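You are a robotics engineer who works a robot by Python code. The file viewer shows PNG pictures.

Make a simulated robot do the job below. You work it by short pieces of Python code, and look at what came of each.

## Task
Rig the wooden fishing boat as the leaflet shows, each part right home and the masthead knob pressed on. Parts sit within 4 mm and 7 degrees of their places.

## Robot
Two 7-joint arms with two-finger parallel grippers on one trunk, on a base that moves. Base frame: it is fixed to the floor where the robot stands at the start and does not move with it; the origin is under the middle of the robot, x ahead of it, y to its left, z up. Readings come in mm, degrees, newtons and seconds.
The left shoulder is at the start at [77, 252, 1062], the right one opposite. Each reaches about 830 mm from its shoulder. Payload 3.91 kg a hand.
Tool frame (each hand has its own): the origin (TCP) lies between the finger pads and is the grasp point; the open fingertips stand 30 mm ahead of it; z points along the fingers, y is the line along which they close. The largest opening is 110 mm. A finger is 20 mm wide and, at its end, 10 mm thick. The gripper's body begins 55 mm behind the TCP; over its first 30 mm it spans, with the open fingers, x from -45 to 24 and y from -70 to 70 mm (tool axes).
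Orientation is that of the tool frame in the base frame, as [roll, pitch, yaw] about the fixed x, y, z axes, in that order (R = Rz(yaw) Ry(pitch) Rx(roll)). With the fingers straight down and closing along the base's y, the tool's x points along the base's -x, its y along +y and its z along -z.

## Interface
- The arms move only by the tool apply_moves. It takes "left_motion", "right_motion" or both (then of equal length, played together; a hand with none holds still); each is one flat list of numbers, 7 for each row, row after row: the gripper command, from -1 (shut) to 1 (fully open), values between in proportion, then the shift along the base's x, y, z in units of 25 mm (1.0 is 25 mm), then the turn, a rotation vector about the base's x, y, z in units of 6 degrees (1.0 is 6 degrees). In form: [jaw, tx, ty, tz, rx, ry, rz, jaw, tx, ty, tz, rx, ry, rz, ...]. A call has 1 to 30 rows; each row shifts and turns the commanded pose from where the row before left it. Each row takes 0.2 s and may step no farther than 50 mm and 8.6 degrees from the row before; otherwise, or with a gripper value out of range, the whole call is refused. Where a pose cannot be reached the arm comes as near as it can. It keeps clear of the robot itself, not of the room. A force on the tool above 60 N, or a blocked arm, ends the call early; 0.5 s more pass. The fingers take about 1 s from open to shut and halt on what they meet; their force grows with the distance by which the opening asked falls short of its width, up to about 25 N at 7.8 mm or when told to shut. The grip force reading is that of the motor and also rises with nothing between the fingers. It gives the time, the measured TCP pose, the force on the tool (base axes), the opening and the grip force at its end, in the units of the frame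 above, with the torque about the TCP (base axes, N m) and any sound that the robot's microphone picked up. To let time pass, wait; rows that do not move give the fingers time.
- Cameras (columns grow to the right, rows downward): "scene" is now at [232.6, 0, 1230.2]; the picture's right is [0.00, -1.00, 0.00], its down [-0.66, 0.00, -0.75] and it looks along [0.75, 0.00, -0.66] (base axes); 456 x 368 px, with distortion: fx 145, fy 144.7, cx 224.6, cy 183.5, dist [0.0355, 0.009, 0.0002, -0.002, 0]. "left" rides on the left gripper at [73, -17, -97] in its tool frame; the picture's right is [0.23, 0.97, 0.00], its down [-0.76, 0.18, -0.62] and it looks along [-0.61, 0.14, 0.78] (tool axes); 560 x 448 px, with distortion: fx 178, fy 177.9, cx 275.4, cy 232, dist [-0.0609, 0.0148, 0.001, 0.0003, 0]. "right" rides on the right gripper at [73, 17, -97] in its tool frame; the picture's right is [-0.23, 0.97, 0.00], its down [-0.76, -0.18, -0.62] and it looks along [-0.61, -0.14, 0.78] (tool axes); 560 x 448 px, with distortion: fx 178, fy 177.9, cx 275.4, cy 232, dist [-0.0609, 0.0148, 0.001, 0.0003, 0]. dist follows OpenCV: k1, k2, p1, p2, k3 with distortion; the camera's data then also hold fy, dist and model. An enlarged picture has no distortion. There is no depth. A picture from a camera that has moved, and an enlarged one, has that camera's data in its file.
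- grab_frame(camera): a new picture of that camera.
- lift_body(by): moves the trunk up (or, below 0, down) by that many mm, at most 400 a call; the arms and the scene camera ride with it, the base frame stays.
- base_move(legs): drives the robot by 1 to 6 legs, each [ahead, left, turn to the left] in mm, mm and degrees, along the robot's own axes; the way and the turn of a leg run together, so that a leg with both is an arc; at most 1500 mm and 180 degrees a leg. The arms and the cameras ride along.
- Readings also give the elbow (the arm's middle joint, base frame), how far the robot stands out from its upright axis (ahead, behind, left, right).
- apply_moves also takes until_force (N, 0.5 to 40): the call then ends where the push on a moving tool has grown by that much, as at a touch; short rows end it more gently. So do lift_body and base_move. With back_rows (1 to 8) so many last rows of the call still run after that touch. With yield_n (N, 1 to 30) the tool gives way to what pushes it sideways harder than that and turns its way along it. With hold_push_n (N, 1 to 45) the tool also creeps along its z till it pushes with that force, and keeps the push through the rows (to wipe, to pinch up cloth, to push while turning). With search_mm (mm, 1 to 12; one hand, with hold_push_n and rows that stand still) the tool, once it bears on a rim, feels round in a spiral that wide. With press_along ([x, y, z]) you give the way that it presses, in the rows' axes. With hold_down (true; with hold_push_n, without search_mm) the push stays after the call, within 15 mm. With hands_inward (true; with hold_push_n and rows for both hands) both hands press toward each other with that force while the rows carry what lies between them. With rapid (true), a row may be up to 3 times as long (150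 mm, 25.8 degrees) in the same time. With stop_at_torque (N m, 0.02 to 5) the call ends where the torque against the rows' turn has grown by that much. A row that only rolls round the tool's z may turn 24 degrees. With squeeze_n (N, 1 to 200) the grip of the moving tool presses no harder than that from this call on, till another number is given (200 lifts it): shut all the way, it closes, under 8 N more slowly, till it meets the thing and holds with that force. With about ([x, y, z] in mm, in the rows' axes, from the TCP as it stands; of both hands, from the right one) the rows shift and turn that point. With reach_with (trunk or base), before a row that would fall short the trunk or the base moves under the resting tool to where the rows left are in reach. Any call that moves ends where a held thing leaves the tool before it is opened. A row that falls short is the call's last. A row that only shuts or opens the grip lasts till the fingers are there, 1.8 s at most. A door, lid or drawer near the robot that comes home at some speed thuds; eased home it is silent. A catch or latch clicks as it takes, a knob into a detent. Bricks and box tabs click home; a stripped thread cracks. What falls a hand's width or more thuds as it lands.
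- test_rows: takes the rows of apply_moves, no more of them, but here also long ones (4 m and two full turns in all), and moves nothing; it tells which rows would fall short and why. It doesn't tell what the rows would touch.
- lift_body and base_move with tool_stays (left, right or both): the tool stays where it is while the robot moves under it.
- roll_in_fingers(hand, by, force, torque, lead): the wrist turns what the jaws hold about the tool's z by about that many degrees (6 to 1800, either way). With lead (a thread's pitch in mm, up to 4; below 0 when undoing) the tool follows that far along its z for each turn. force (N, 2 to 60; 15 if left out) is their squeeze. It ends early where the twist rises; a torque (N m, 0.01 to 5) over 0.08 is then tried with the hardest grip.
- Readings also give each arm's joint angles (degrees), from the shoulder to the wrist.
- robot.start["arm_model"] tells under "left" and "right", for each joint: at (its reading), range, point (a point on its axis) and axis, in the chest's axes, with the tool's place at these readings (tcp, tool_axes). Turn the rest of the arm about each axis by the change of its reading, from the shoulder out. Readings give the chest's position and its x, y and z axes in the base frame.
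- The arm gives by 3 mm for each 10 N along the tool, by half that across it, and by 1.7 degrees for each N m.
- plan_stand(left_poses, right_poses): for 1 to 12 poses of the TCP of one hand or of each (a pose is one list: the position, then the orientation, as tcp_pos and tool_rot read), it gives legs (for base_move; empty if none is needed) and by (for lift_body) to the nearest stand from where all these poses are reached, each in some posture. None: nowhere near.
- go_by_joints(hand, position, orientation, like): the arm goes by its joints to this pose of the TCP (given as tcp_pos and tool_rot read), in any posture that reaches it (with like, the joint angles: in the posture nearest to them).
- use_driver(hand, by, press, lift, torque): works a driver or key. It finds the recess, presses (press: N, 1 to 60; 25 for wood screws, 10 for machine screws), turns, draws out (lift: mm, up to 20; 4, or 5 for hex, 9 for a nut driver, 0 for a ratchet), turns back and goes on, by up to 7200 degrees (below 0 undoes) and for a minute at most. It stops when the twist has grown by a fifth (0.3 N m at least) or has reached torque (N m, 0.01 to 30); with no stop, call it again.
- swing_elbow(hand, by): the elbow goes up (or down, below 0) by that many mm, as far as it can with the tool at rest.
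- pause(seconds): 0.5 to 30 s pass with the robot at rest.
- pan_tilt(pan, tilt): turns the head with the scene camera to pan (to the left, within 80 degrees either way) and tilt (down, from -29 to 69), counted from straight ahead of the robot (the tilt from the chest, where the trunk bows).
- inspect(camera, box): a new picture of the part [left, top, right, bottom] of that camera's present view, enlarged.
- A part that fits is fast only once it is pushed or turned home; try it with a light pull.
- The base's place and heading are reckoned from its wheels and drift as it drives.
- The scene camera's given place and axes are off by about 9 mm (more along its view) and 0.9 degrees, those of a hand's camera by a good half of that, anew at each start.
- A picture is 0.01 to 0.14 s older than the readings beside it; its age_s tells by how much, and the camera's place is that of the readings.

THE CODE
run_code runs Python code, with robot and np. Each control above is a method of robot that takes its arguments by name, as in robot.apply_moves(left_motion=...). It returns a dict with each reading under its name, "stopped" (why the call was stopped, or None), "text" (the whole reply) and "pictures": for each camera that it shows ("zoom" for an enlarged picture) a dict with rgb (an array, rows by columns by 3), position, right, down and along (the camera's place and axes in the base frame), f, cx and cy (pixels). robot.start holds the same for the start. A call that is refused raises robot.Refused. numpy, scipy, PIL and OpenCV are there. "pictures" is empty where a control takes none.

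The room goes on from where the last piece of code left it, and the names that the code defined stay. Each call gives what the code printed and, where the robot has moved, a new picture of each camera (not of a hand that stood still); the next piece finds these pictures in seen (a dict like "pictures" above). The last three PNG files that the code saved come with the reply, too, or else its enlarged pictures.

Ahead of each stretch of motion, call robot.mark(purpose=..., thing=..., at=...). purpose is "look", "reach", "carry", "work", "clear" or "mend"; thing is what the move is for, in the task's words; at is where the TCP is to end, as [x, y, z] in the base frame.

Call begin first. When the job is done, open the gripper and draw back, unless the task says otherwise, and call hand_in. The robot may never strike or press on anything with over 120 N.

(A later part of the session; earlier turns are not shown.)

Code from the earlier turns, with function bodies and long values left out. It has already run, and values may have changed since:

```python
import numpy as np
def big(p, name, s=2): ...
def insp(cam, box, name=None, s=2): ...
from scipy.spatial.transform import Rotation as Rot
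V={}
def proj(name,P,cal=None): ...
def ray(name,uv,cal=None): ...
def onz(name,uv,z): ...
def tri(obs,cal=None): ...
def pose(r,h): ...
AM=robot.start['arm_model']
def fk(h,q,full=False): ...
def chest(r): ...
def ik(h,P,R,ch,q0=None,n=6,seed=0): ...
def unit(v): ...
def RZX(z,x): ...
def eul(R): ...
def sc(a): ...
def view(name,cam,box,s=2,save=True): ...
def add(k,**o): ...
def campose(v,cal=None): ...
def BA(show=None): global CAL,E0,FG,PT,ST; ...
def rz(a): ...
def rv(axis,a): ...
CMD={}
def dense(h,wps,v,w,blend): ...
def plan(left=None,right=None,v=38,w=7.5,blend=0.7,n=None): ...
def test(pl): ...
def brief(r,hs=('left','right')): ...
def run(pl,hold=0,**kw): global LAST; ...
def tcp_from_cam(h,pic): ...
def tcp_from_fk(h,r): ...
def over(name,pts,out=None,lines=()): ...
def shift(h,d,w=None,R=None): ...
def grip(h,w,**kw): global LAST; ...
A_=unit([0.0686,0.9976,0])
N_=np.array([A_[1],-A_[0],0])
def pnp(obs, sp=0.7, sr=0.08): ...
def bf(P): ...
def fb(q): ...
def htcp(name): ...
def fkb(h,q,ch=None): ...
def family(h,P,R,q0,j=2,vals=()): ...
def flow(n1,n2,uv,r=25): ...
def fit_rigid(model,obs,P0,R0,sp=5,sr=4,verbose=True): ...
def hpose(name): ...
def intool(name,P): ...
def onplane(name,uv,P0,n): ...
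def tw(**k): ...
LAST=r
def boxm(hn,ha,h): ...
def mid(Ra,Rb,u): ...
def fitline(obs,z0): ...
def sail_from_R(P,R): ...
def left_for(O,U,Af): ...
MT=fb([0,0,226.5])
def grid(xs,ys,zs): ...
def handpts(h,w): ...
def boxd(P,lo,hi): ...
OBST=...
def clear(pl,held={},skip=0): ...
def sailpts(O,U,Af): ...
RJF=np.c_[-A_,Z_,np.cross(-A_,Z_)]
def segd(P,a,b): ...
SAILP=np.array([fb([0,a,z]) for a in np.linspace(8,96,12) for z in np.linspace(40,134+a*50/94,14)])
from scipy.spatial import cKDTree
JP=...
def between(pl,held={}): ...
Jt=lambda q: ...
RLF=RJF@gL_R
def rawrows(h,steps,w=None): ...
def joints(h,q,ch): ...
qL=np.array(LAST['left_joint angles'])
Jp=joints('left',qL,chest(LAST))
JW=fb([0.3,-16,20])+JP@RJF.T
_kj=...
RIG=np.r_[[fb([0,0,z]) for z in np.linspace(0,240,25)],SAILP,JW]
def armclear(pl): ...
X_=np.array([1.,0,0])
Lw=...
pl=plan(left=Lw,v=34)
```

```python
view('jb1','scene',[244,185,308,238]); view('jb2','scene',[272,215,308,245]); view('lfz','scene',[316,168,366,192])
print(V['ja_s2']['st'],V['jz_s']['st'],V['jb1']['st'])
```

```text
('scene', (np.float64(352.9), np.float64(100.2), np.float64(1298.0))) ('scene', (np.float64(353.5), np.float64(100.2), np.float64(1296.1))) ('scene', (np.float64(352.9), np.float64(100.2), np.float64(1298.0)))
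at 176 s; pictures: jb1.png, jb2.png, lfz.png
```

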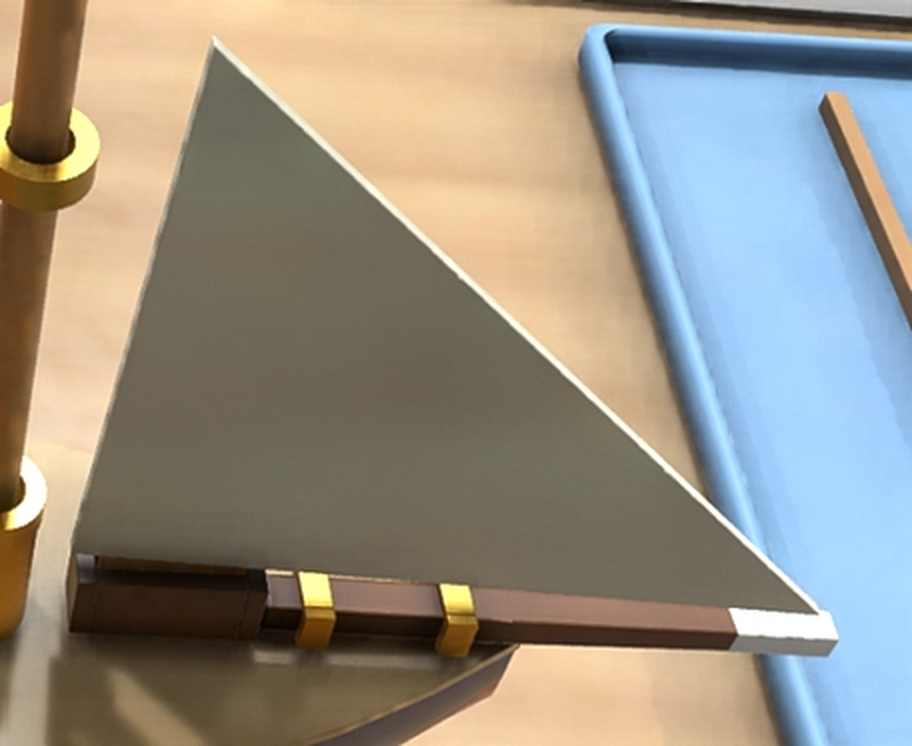

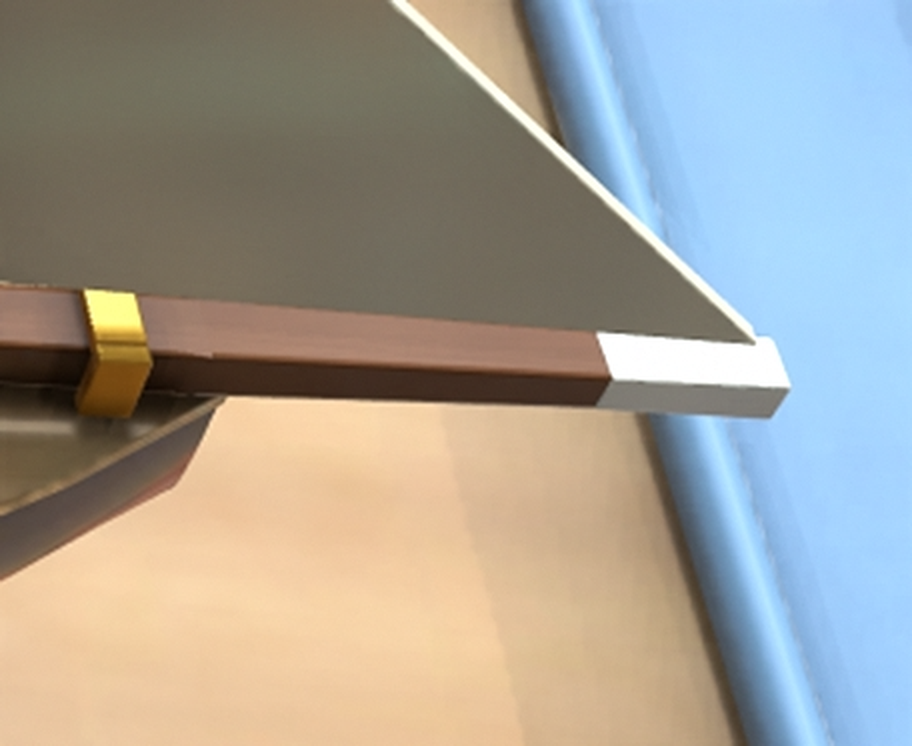

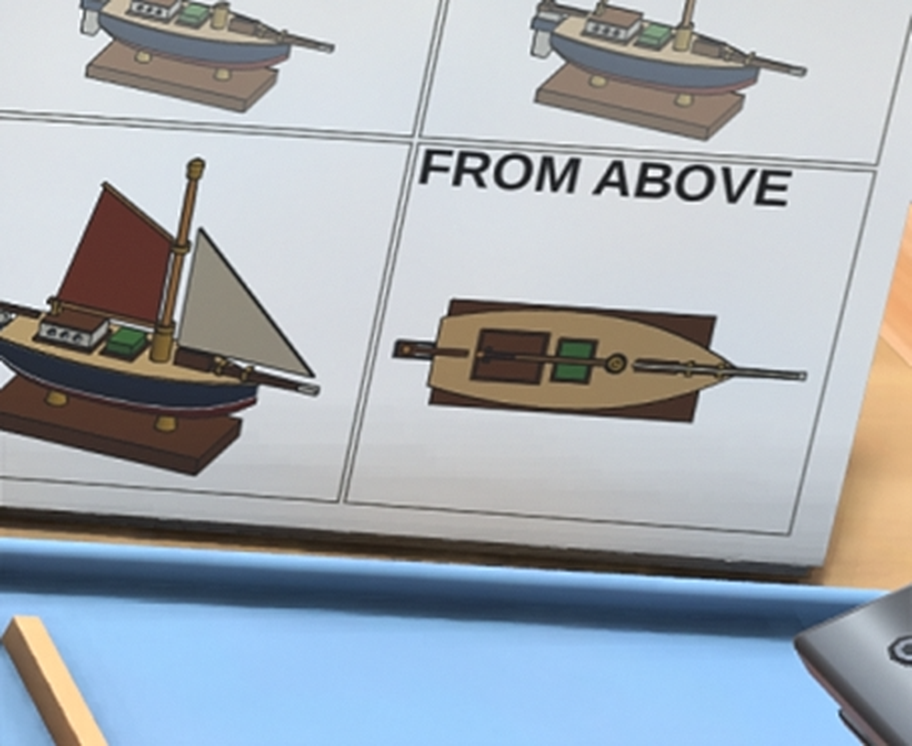

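```python
pnp({'ja_s2':dict(slot_NS=(111,506),slot_NB=(572,527),js_NS=(157,468),js_NB=(522,486))},1.5,0.1)
print('tip n (bow view)',bf(onplane('ja_r',(505,226),fb([0,-165,0]),A_)),'bowsprit tip',bf(onplane('ja_r',(466,100),fb([0,-170,0]),A_)))
for k,nm,uv,n0 in [('tack','ja_s2',(102,431),-1.1),('foot@block','ja_s2',(565,471),-1.1),('tack','jb1',(76,551),-1.1),('tip','jb2',(756,343),-1.6),('head','jb1',(213,43),-1.1)]:
    print(k,bf(onplane(nm,uv,fb([n0,0,0]),N_)))
# knob and its neighbours
o={'pip':((411,326),(561,647)),'restB_far_top_-y':((546,448),(679,332)),'restB_far_top_+y':((517,447),(681,388)),'restA_far_-y':((329,429),(704,678)),'restA_far_+y':((301,427),(708,714)),'cr_near_-y':((444,283),(362,448)),'cr_near_+y':((416,285),(376,502)),'post_near':((425,240),(300,520))}
for k,(a,b) in o.items(): print(k,*tri({'kn_s':a,'kn_r':b}))
view('kn_r2','right',[238,70,270,104]); view('kn_s2','scene',[316,233,331,249])
```

```text
pnp ('scene', (np.float64(352.9), np.float64(100.2), np.float64(1298.0))) [-0.09 -0.52 -0.06 -0.01  0.   -0.01] max res 1.1
tip n (bow view) [   0.96 -165.     14.34] bowsprit tip [   2.17 -170.      6.48]
tack [ -1.1  -17.22  21.65]
foot@block [ -1.1  -55.18  19.16]
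tack [ -1.1  -17.41  21.95]
tip [  -1.6  -164.45   13.76]
head [ -1.1  -24.27 160.35]
pip [ 584.35 -197.69  842.64] [0.16 0.16]
restB_far_top_-y [ 564.71 -217.54  833.18] [0.48 0.48]
restB_far_top_+y [ 565.33 -212.33  832.81] [0.67 0.67]
restA_far_-y [ 569.24 -178.07  832.62] [0.59 0.59]
restA_far_+y [ 569.66 -172.75  832.77] [0.63 0.63]
cr_near_-y [ 598.66 -216.05  832.62] [0.32 0.32]
cr_near_+y [ 599.12 -210.5   832.2 ] [0.87 0.87]
post_near [ 606.5  -214.46  836.31] [0.71 0.71]
at 176 s; pictures: kn_r2.png, kn_s2.png
```

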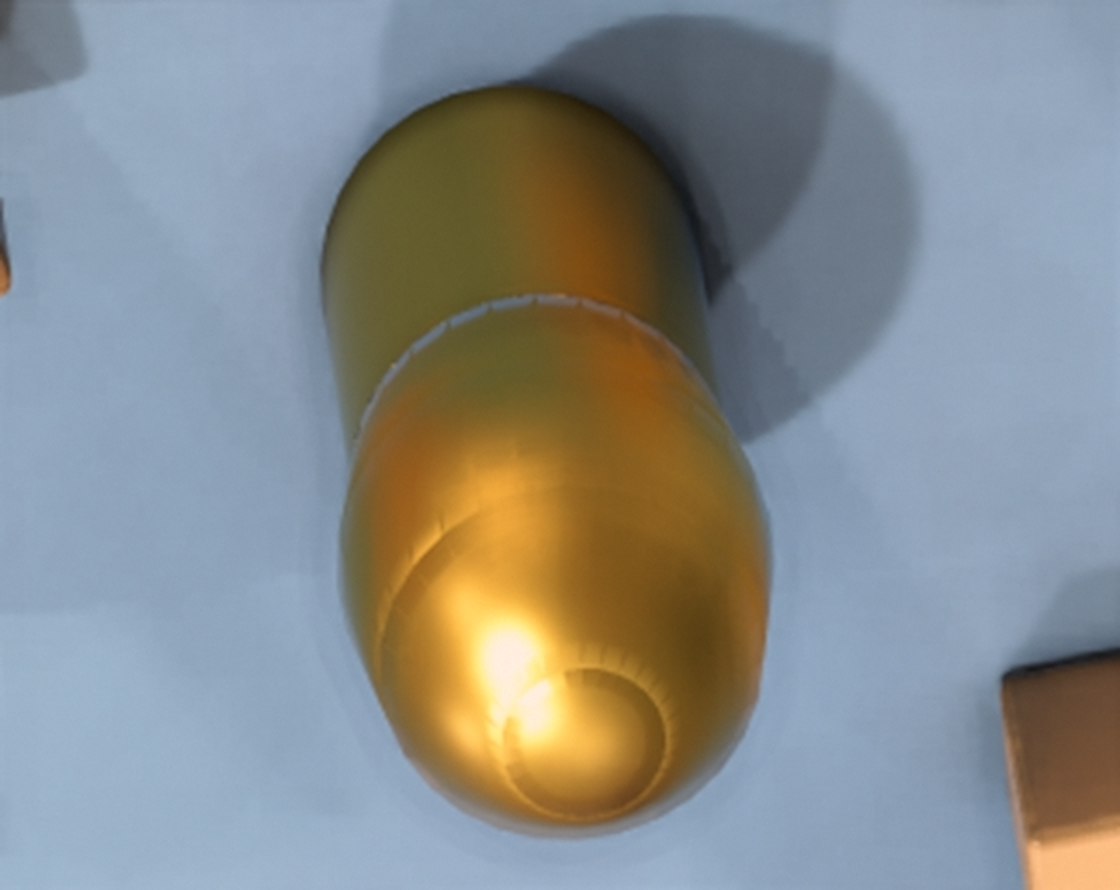

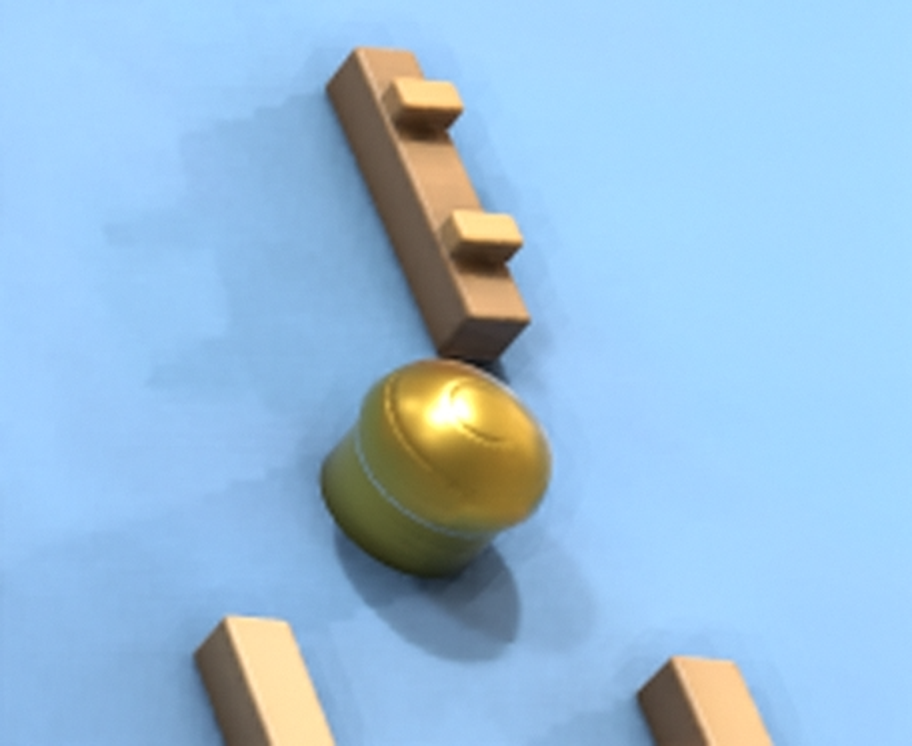

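```python
def circ(P):
    A=np.c_[2*P[:,:2],np.ones(len(P))]; s=np.linalg.lstsq(A,(P[:,:2]**2).sum(1),rcond=None)[0]; return s[:2],np.sqrt(s[2]+s[0]**2+s[1]**2)
bot=[(321,270),(328,218),(350,172),(420,108),(515,84),(600,107),(668,176),(698,240)]
print('bottom',circ(np.array([onz('kn_r2',u,823) for u in bot])))
bs=[(321,480),(335,520),(375,558),(425,577),(460,570)]
print('bottom scene',circ(np.array([onz('kn_s2',u,823) for u in bs])))
for z in (830,831,832,833): print('seam',z,circ(np.array([onz('kn_r2',u,z) for u in [(360,425),(400,365),(465,318),(540,299),(620,312),(690,362)]])))
for z in (841,842,843): print('pip',z,circ(np.array([onz('kn_r2',u,z) for u in [(505,745),(590,669),(666,740),(585,818),(528,690),(645,795)]])))
for z in (836,838): print('widest',z,onz('kn_r2',(339,560),z),onz('kn_r2',(772,540),z))
for tilt in (20,25,30,35):
    R=rz(0)@RZX([0,np.sin(np.radians(tilt)),-np.cos(np.radians(tilt))],[0,-np.cos(np.radians(tilt)),-np.sin(np.radians(tilt))])
    for C in ([584,-198.5,836],[589,66,1148],[589,66,1175]):
        P=np.array(C)-R@[1,0,24]; e,q=ik('right',P,R,chest(LAST),np.array(LAST['right_joint angles']),n=1); print(tilt,P.round(),round(e,1),q.round())
```

```text
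bottom (array([ 584.63, -197.09]), np.float64(7.047863486773539))
bottom scene (array([ 583.8 , -200.95]), np.float64(6.7720167791058605))
seam 830 (array([ 584.87, -195.34]), np.float64(7.2930697454758695))
seam 831 (array([ 584.74, -196.26]), np.float64(7.244345894145127))
seam 832 (array([ 584.61, -197.18]), np.float64(7.195622042772546))
seam 833 (array([ 584.48, -198.1 ]), np.float64(7.146898191407157))
pip 841 (array([ 584.79, -195.87]), np.float64(3.041458281556856))
pip 842 (array([ 584.65, -196.86]), np.float64(3.0195270685298286))
pip 843 (array([ 584.51, -197.85]), np.float64(2.997595855458208))
widest 836 [ 591.89 -200.87  836.  ] [ 576.67 -196.72  836.  ]
widest 838 [ 591.52 -202.71  838.  ] [ 576.51 -198.62  838.  ]
20 [ 584. -206.  859.] 0.0 [ 91.  70. -74. 113.  94. -72. -51.]
20 [ 589.   59. 1171.] 0.0 [136.  27. -73.  98. 115. -92. -12.]
20 [ 589.   59. 1198.] 0.0 [138.  25. -72.  94. 117. -94. -12.]
25 [ 584. -208.  858.] 0.0 [ 88.  71. -71. 111.  98. -69. -55.]
25 [ 589.   57. 1170.] 0.0 [132.  29. -70. 100. 114. -89. -12.]
25 [ 589.   57. 1197.] 0.0 [135.  28. -69.  97. 116. -91. -12.]
30 [ 584. -210.  857.] 0.0 [ 84.  72. -68. 110. 103. -67. -61.]
30 [ 589.   55. 1169.] 0.0 [129.  31. -67. 102. 113. -86. -12.]
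30 [ 589.   55. 1196.] 0.0 [132.  30. -66.  99. 115. -88. -12.]
35 [ 584. -211.  856.] 0.0 [ 83.  73. -68. 108. 109. -64. -66.]
35 [ 589.   53. 1168.] 0.0 [125.  33. -64. 104. 113. -83. -12.]
35 [ 589.   53. 1195.] 0.0 [128.  32. -63. 101. 115. -86. -12.]
at 176 s; pictures: none, as the robot has not moved
```

```python
tilt=25; RK0=RZX([0,np.sin(np.radians(tilt)),-np.cos(np.radians(tilt))],[0,-np.cos(np.radians(tilt)),-np.sin(np.radians(tilt))]); RK=rz(4)@RK0
KC=np.array([584.3,-198.5,835.0]); PK=KC-RK@[1.5,0,23.5]
pl=plan(right=[(PK+[0,0,24],RK,23)],v=22,w=5); test(pl); clear(pl)
robot.mark(purpose='reach',thing='masthead knob',at=PK.tolist())
run(pl)
view('kh_s','scene',[305,222,350,262]); view('kh_r','right',[215,115,335,235])
```

```text
{'right': 7} every row is in reach
right hand {'mast': (247, 3), 'hull': (78, 7), 'deck': (194, 3), 'leaflet': (216, 7), 'sail': (258, 7), 'jib': (89, 7)}
t 178.4 stopped: None chest [189.3, 98.9, 1134.8]
right [ 587.4 -210.1  881.1] err [ 2.5  -3.05  0.17] [ 0.13 -0.35  0.23] F [1.3, 0.0, -0.6] T [-0.02, -0.02, -0.01] w 22.6 g 0.1 q [115.1, 71.6, -99.5, 110.7, 106.9, -65.4, -61.4]
  >> right joints allow a turn about the tool's z of: [230.0, -110.0]
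at 178 s; pictures: scene, right, kh_s.png, kh_r.png
```

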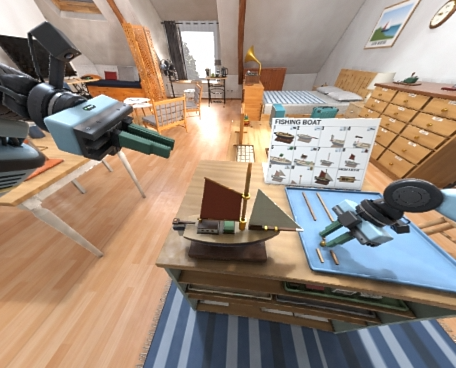

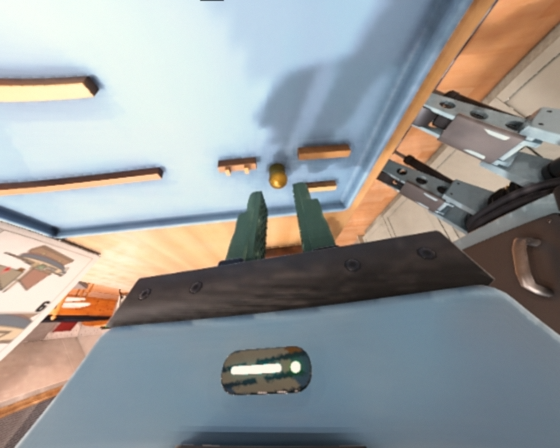

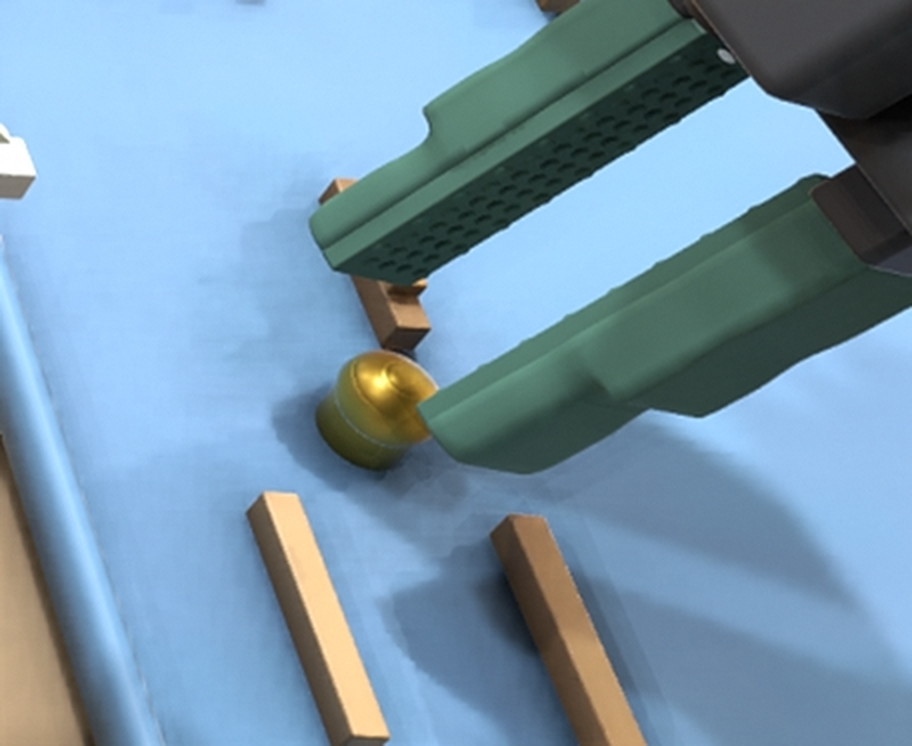

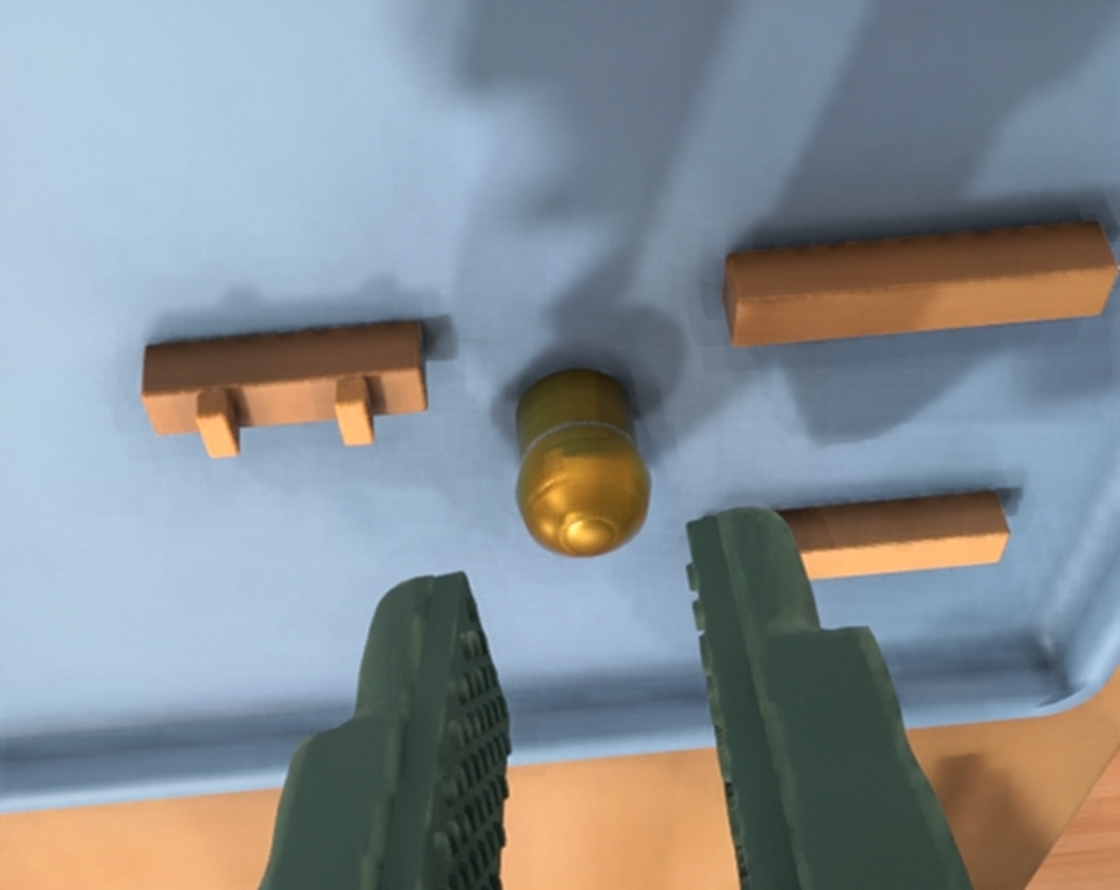

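```python
o={'pip':((404,374),(588,533)),'restB_-y':((546,517),(729,301)),'restB_+y':((510,516),(733,346)),'cr_-y':((430,327),(423,367)),'cr_+y':((397,327),(427,409))}
for k,(a,b) in o.items(): print(k,*tri({'kh_s':a,'kh_r':b}),tri({'kn_r':{'pip':(561,647),'restB_-y':(679,332),'restB_+y':(681,388),'cr_-y':(362,448),'cr_+y':(376,502)}[k],'kh_r':b}))
p,R=hpose('kh_r'); print('hand',p)
for z in (822,823,824):
    c,r_=circ(np.array([onz('kh_r',u,z) for u in [(516,420),(522,396),(545,375),(575,368),(605,375),(628,396),(634,415)]])); print(z,c,r_,'want TCP shift',np.r_[c,z+12]-R@[1.5,0,23.5]-p)
    P=onz('kh_r',(588,533),z+19); print('  pip',P,P-[0,0,7]-R@[1.5,0,23.5]-p)
# fingertips seen by the scene camera
for t in ([10,11.3,30],[-10,11.3,30],[10,-11.3,30],[-10,-11.3,30],[10,21.3,30],[-10,21.3,30]): print(t,proj('kh_s',p+R@t),proj('kh_r',p+R@t))
print(onz('kh_s',(404,374),842))
```

```text
pip [ 584.7  -199.37  843.56] [0.44 0.44] (array([ 585.23, -193.1 ,  838.18]), array([0.12, 0.12]))
restB_-y [ 565.85 -217.96  832.24] [1.35 1.35] (array([ 565.22, -205.6 ,  818.45]), array([0.11, 0.11]))
restB_+y [ 565.8  -212.02  832.28] [1.08 1.08] (array([ 566.1 , -207.69,  827.83]), array([0.22, 0.22]))
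cr_-y [ 599.11 -216.31  832.42] [0.48 0.48] (array([ 600.61, -210.43,  825.84]), array([0.09, 0.09]))
cr_+y [ 599.71 -210.62  832.18] [0.85 0.85] (array([ 601.21, -206.14,  827.62]), array([0.16, 0.16]))
hand [ 586.7  -208.46  881.64]
822 [ 585.1  -195.76] 7.2352529344488525 want TCP shift [ -1.11   4.1  -25.72]
  pip [ 585.21 -196.19  841.  ] [ -1.     3.67 -25.72]
823 [ 585.07 -196.72] 7.174816457731384 want TCP shift [ -1.14   3.14 -24.72]
  pip [ 585.17 -197.33  842.  ] [ -1.03   2.53 -24.72]
824 [ 585.04 -197.69] 7.114379978960158 want TCP shift [ -1.17   2.17 -23.72]
  pip [ 585.13 -198.48  843.  ] [ -1.07   1.38 -23.72]
[10, 11.3, 30] [485.37 404.71] [678.39 524.7 ]
[-10, 11.3, 30] [404.4  389.13] [709.19 685.72]
[10, -11.3, 30] [406.76 279.79] [471.72 570.7 ]
[-10, -11.3, 30] [327.58 263.  ] [518.59 724.48]
[10, 21.3, 30] [522.02 462.96] [773.07 503.63]
[-10, 21.3, 30] [440.24 447.99] [796.27 668.01]
[ 585.03 -200.46  842.  ]
at 178 s; pictures: none, as the robot has not moved
```

```python
wp=shift('right',[-1.2,1.5,-23.2],23)
robot.mark(purpose='reach',thing='masthead knob',at=wp[0].tolist())
r=run(plan(right=[shift('right',[-1.2,1.5,-8]),wp],v=6),until_force=3)
view('kg_s0','scene',[305,222,350,262]); view('kg_r0','right',[240,160,320,230])
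```

```text
t 180.2 stopped: None chest [189.3, 98.9, 1134.8]
right [ 584.7 -206.5  857.6] err [ 1.   -0.95 -0.13] [ 0.13 -0.35  0.23] F [-0.6, 0.9, 0.2] T [0.0, -0.01, 0.0] w 22.6 g 0.0 q [112.2, 71.0, -100.2, 110.2, 105.3, -62.5, -62.1]
  >> right joints allow a turn about the tool's z of: [240.0, -110.0]
at 180 s; pictures: scene, right, kg_s0.png, kg_r0.png
```

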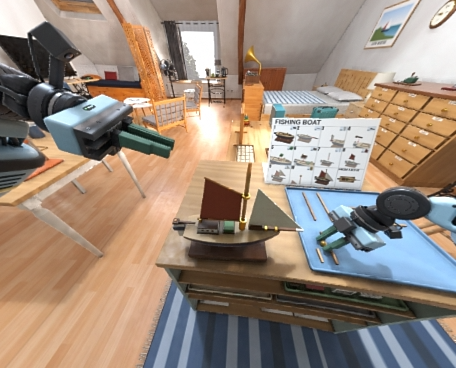

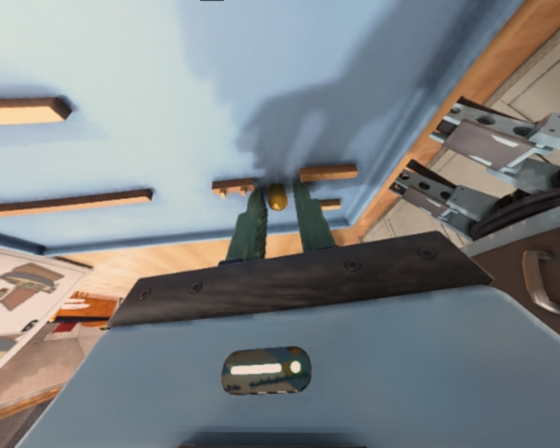

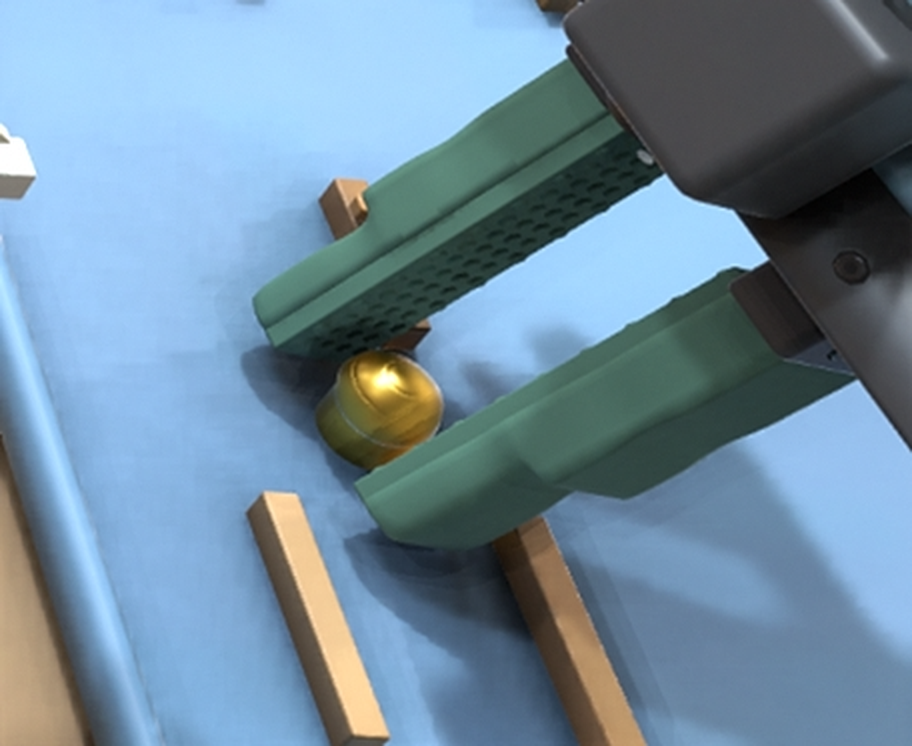

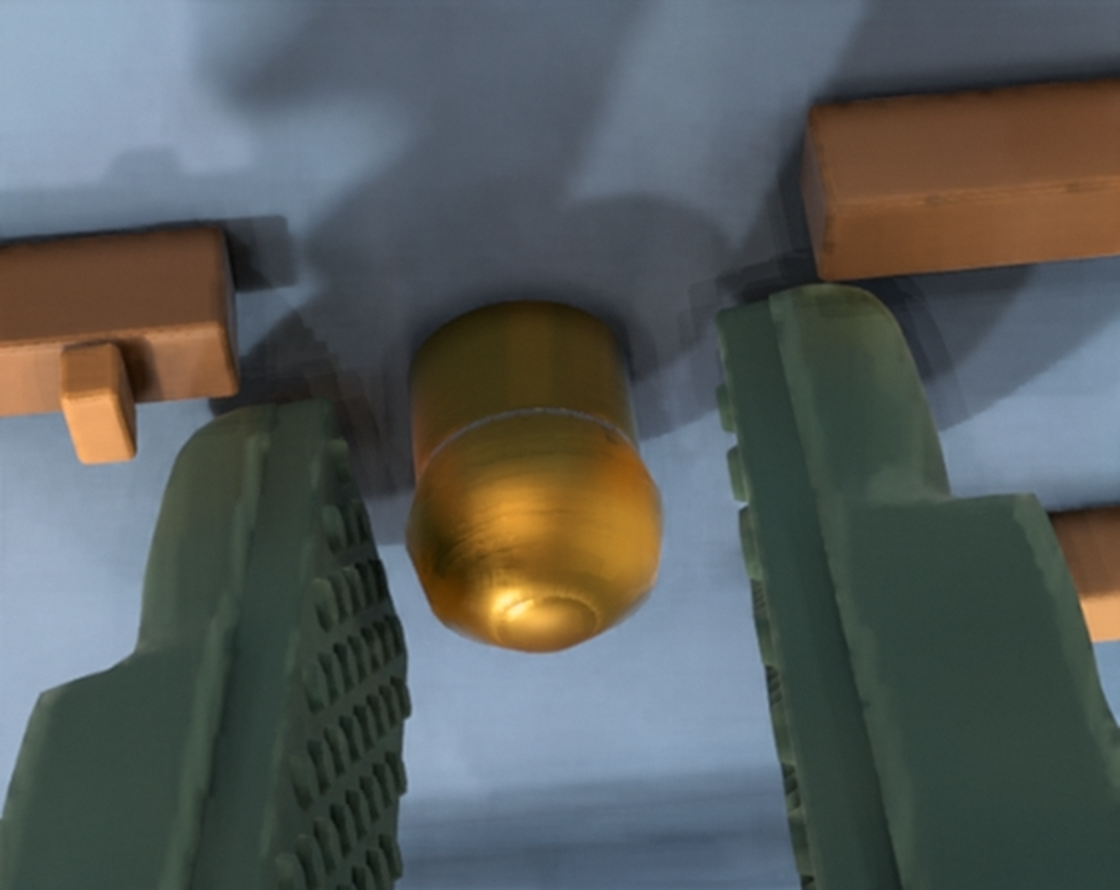

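```python
grip('right',0)
view('kg_s','scene',[305,222,350,262]); view('kg_r','right',[240,160,320,230])
view('mt_s','scene',[237,152,263,176]); view('mt_l','left',[258,135,298,175]); print(LAST['right_tool_rot'])
```

```text
t 180.8 stopped: None chest [189.3, 98.9, 1134.8]
right [ 584.7 -206.5  857.7] err [ 1.   -0.95 -0.03] [ 0.13 -0.35  0.23] F [-0.2, -0.1, -0.1] T [0.0, 0.03, 0.05] w 14.3 g 25.3 q [112.2, 71.0, -100.2, 110.2, 105.3, -62.5, -62.1]
  >> right joints allow a turn about the tool's z of: [240.0, -110.0]
[-179.6, 25.1, -85.6]
at 181 s; pictures: scene, right, kg_r.png, mt_s.png, mt_l.png
```

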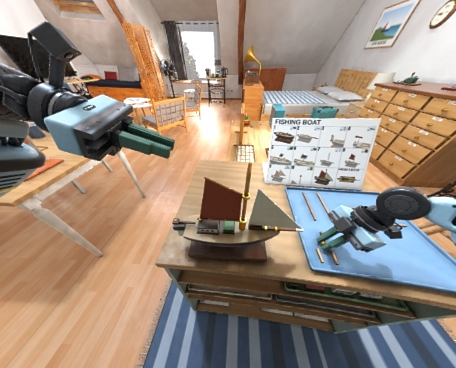

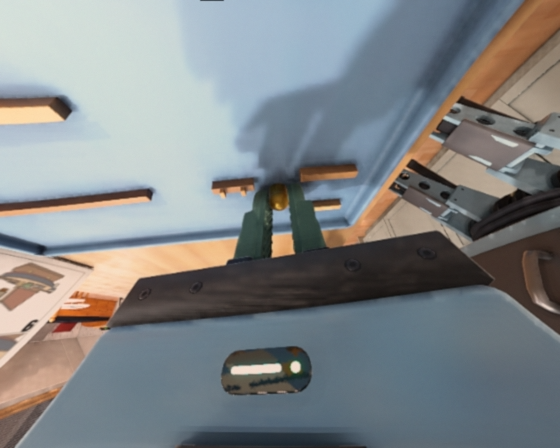

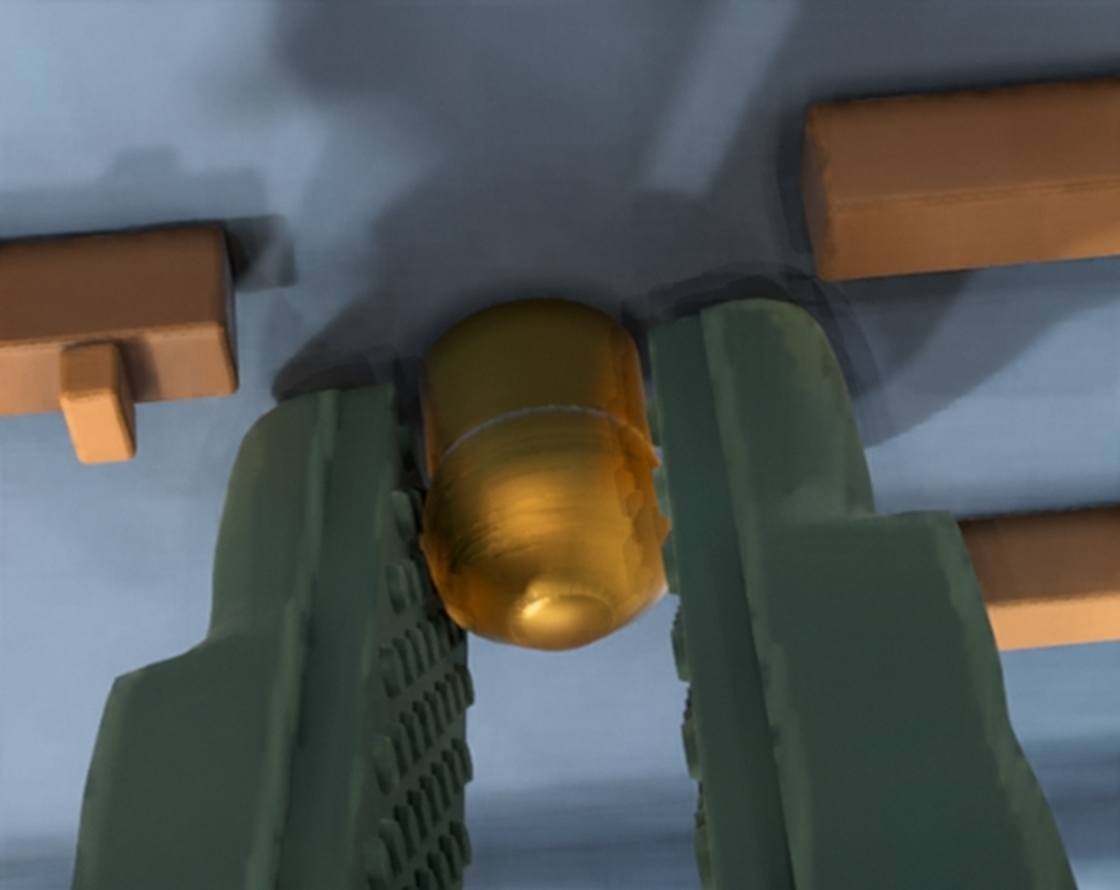

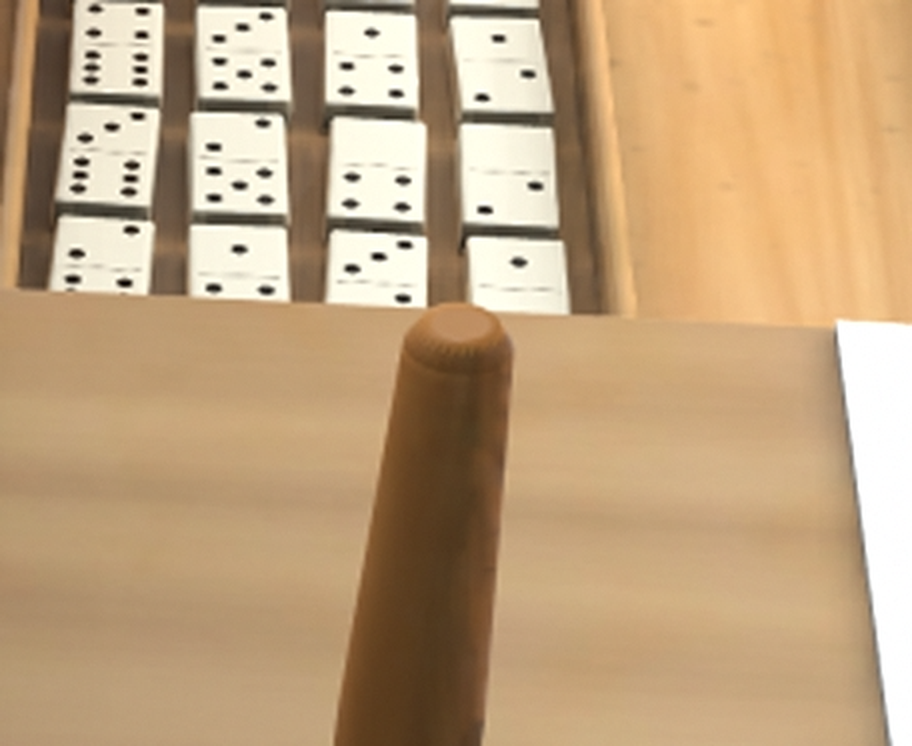

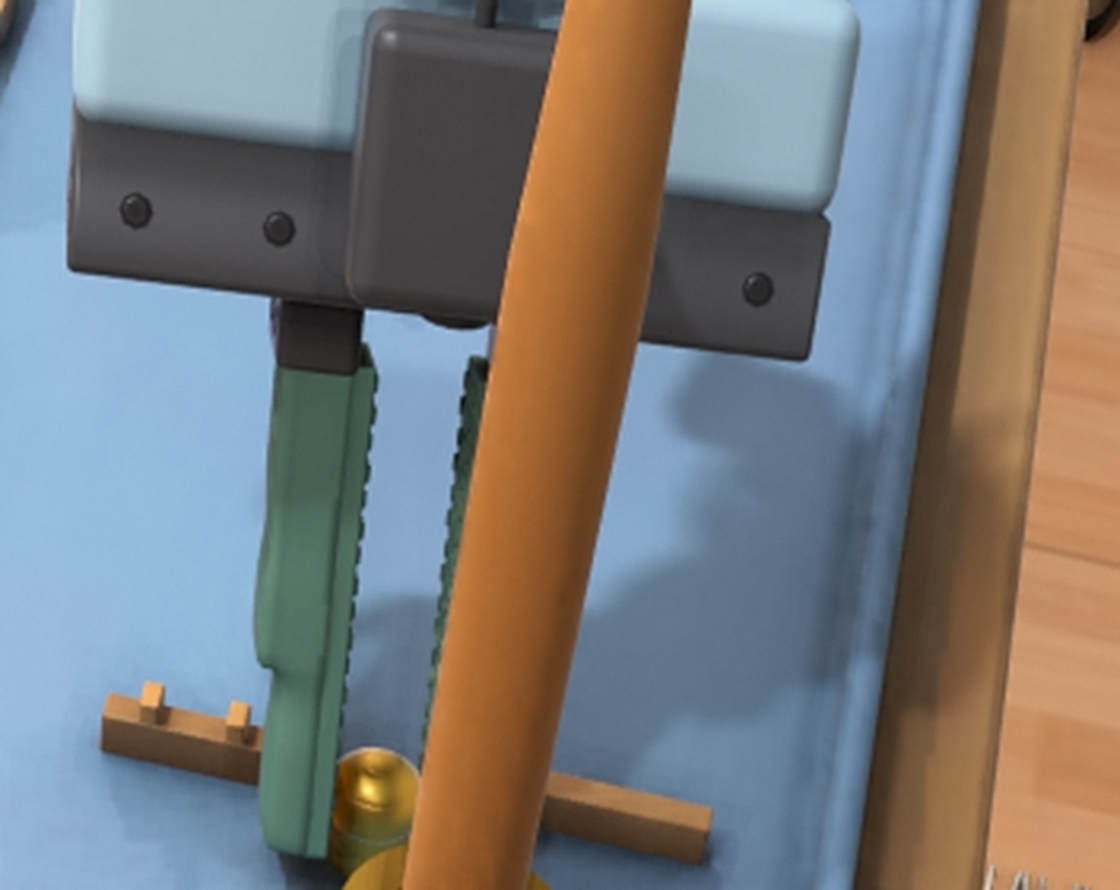

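```python
view('mt_l','left',[262,108,302,148])
p,R=hpose('kg_r')
for z in (823,824,825):
    c,r_=circ(np.array([onz('kg_r',u,z) for u in [(421,380),(432,345),(475,311),(540,298),(595,308),(630,335),(641,365)]])); print(z,c,r_,(np.r_[c,z]-p)@R,(onz('kg_r',(563,619),z+19)-p)@R)
```

```text
823 [ 583.86 -198.81] 7.038025624940512 [ 6.24 -0.12 34.89] [-1.56 -0.04 17.56]
824 [ 583.81 -199.99] 6.963410653029458 [ 6.88  0.01 33.48] [-0.65  0.12 16.02]
825 [ 583.76 -201.18] 6.888795681192336 [ 7.52  0.15 32.07] [ 0.26  0.29 14.49]
at 181 s; pictures: mt_l.png
```

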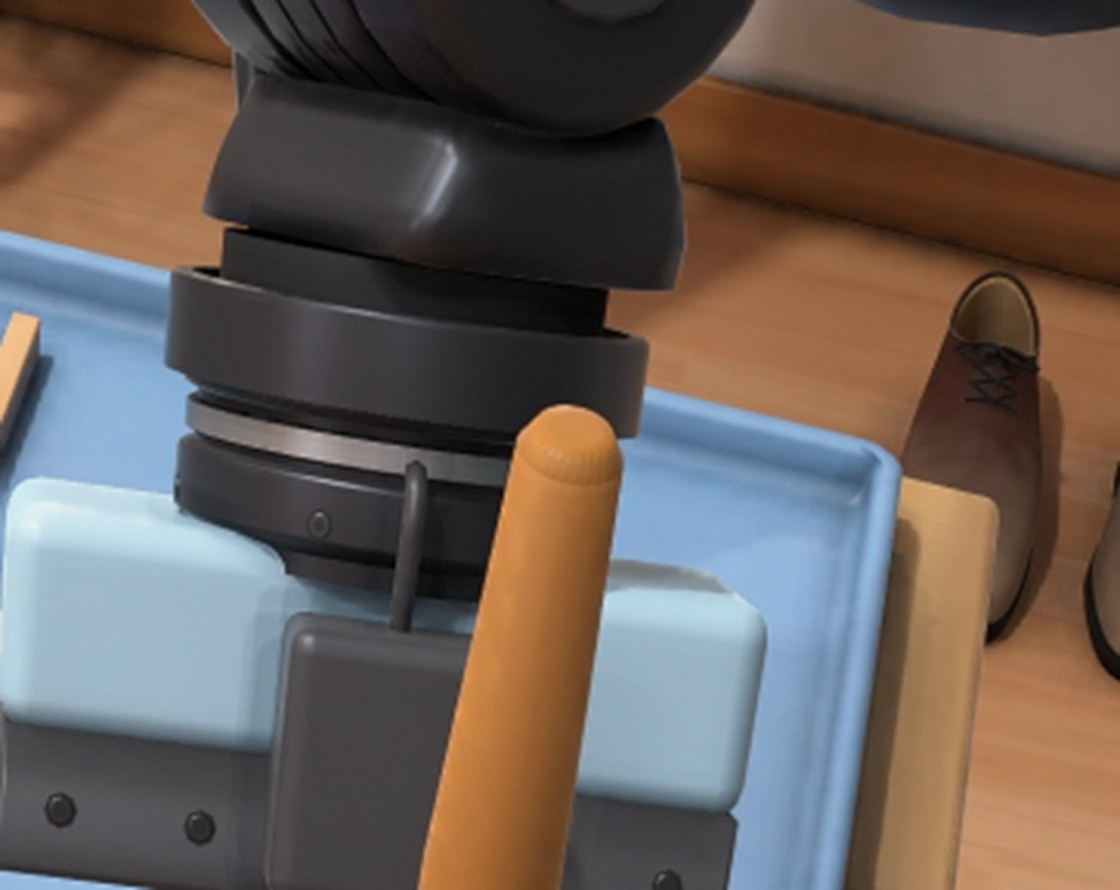

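```python
MTOP,e=tri({'mt_s':(461,324),'mt_l':(572,427)}); print(MTOP,e,bf(MTOP))
kb=np.array([6.5,0,34.2]); heldK=np.array([kb+RK.T@[7*np.cos(a),7*np.sin(a),z] for a in np.linspace(0,6.28,8) for z in (0,19)])
PM=MTOP-RK@kb; hovK=PM+[-0.5,0,6]
Rw=[shift('right',[0,0,70]),([586,-120,1120],None,0),(hovK+[0,-30,22],None,0),(hovK+[0,0,8],None,0),(hovK,None,0)]
pl=plan(right=Rw,v=34); test(pl); clear(pl,{'right':heldK}); armclear(pl)
tw(right=Rw+[(PM+[0,0,-22],None,0)])
print(cKDTree(CMD['left'][0]+handpts('left',16)@CMD['left'][1].T).query(hovK+handpts('right',15)@RK.T)[0].min())
```

```text
[ 587.77   66.71 1143.24] [0.68 0.68] [ -0.1    0.74 223.84]
{'right': 17} every row is in reach
right hand {'mast': (2, 17), 'hull': (67, 4), 'deck': (152, 7), 'leaflet': (207, 0), 'sail': (85, 17), 'jib': (64, 5)}
right part {'mast': (2, 17), 'hull': (68, 5), 'deck': (155, 8), 'leaflet': (241, 0), 'sail': (79, 17), 'jib': (67, 6)}
right arm to rig [154, 159, 172, 188, 203, 217, 232, 244, 244, 240, 232, 219, 207, 198, 192, 182, 168, 159] end q [133.  28. -70.  97. 116. -91. -16.]
every row is in reach
128.5085284331496
at 181 s; pictures: scene
```

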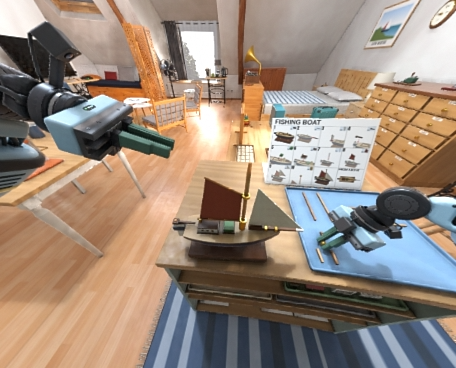

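```python
robot.mark(purpose='carry',thing='masthead knob',at=hovK.tolist())
run(pl)
view('km_s','scene',[234,144,268,174]); view('km_l','left',[262,104,302,144]); view('km_r','right',[245,158,315,218])
```

```text
t 184.5 stopped: None chest [189.6, 99.9, 1133.9]
right [ 589.3   58.  1182.4] err [ 1.43 -0.17 -0.58] [ 0.13 -0.35  0.23] F [0.4, 0.6, 0.3] T [-0.01, 0.01, 0.05] w 14.3 g 24.9 q [145.5, 30.2, -85.9, 97.3, 126.0, -80.8, -22.5]
  >> right joints allow a turn about the tool's z of: [210.0, -160.0]
at 185 s; pictures: scene, right, km_s.png, km_l.png, km_r.png
```

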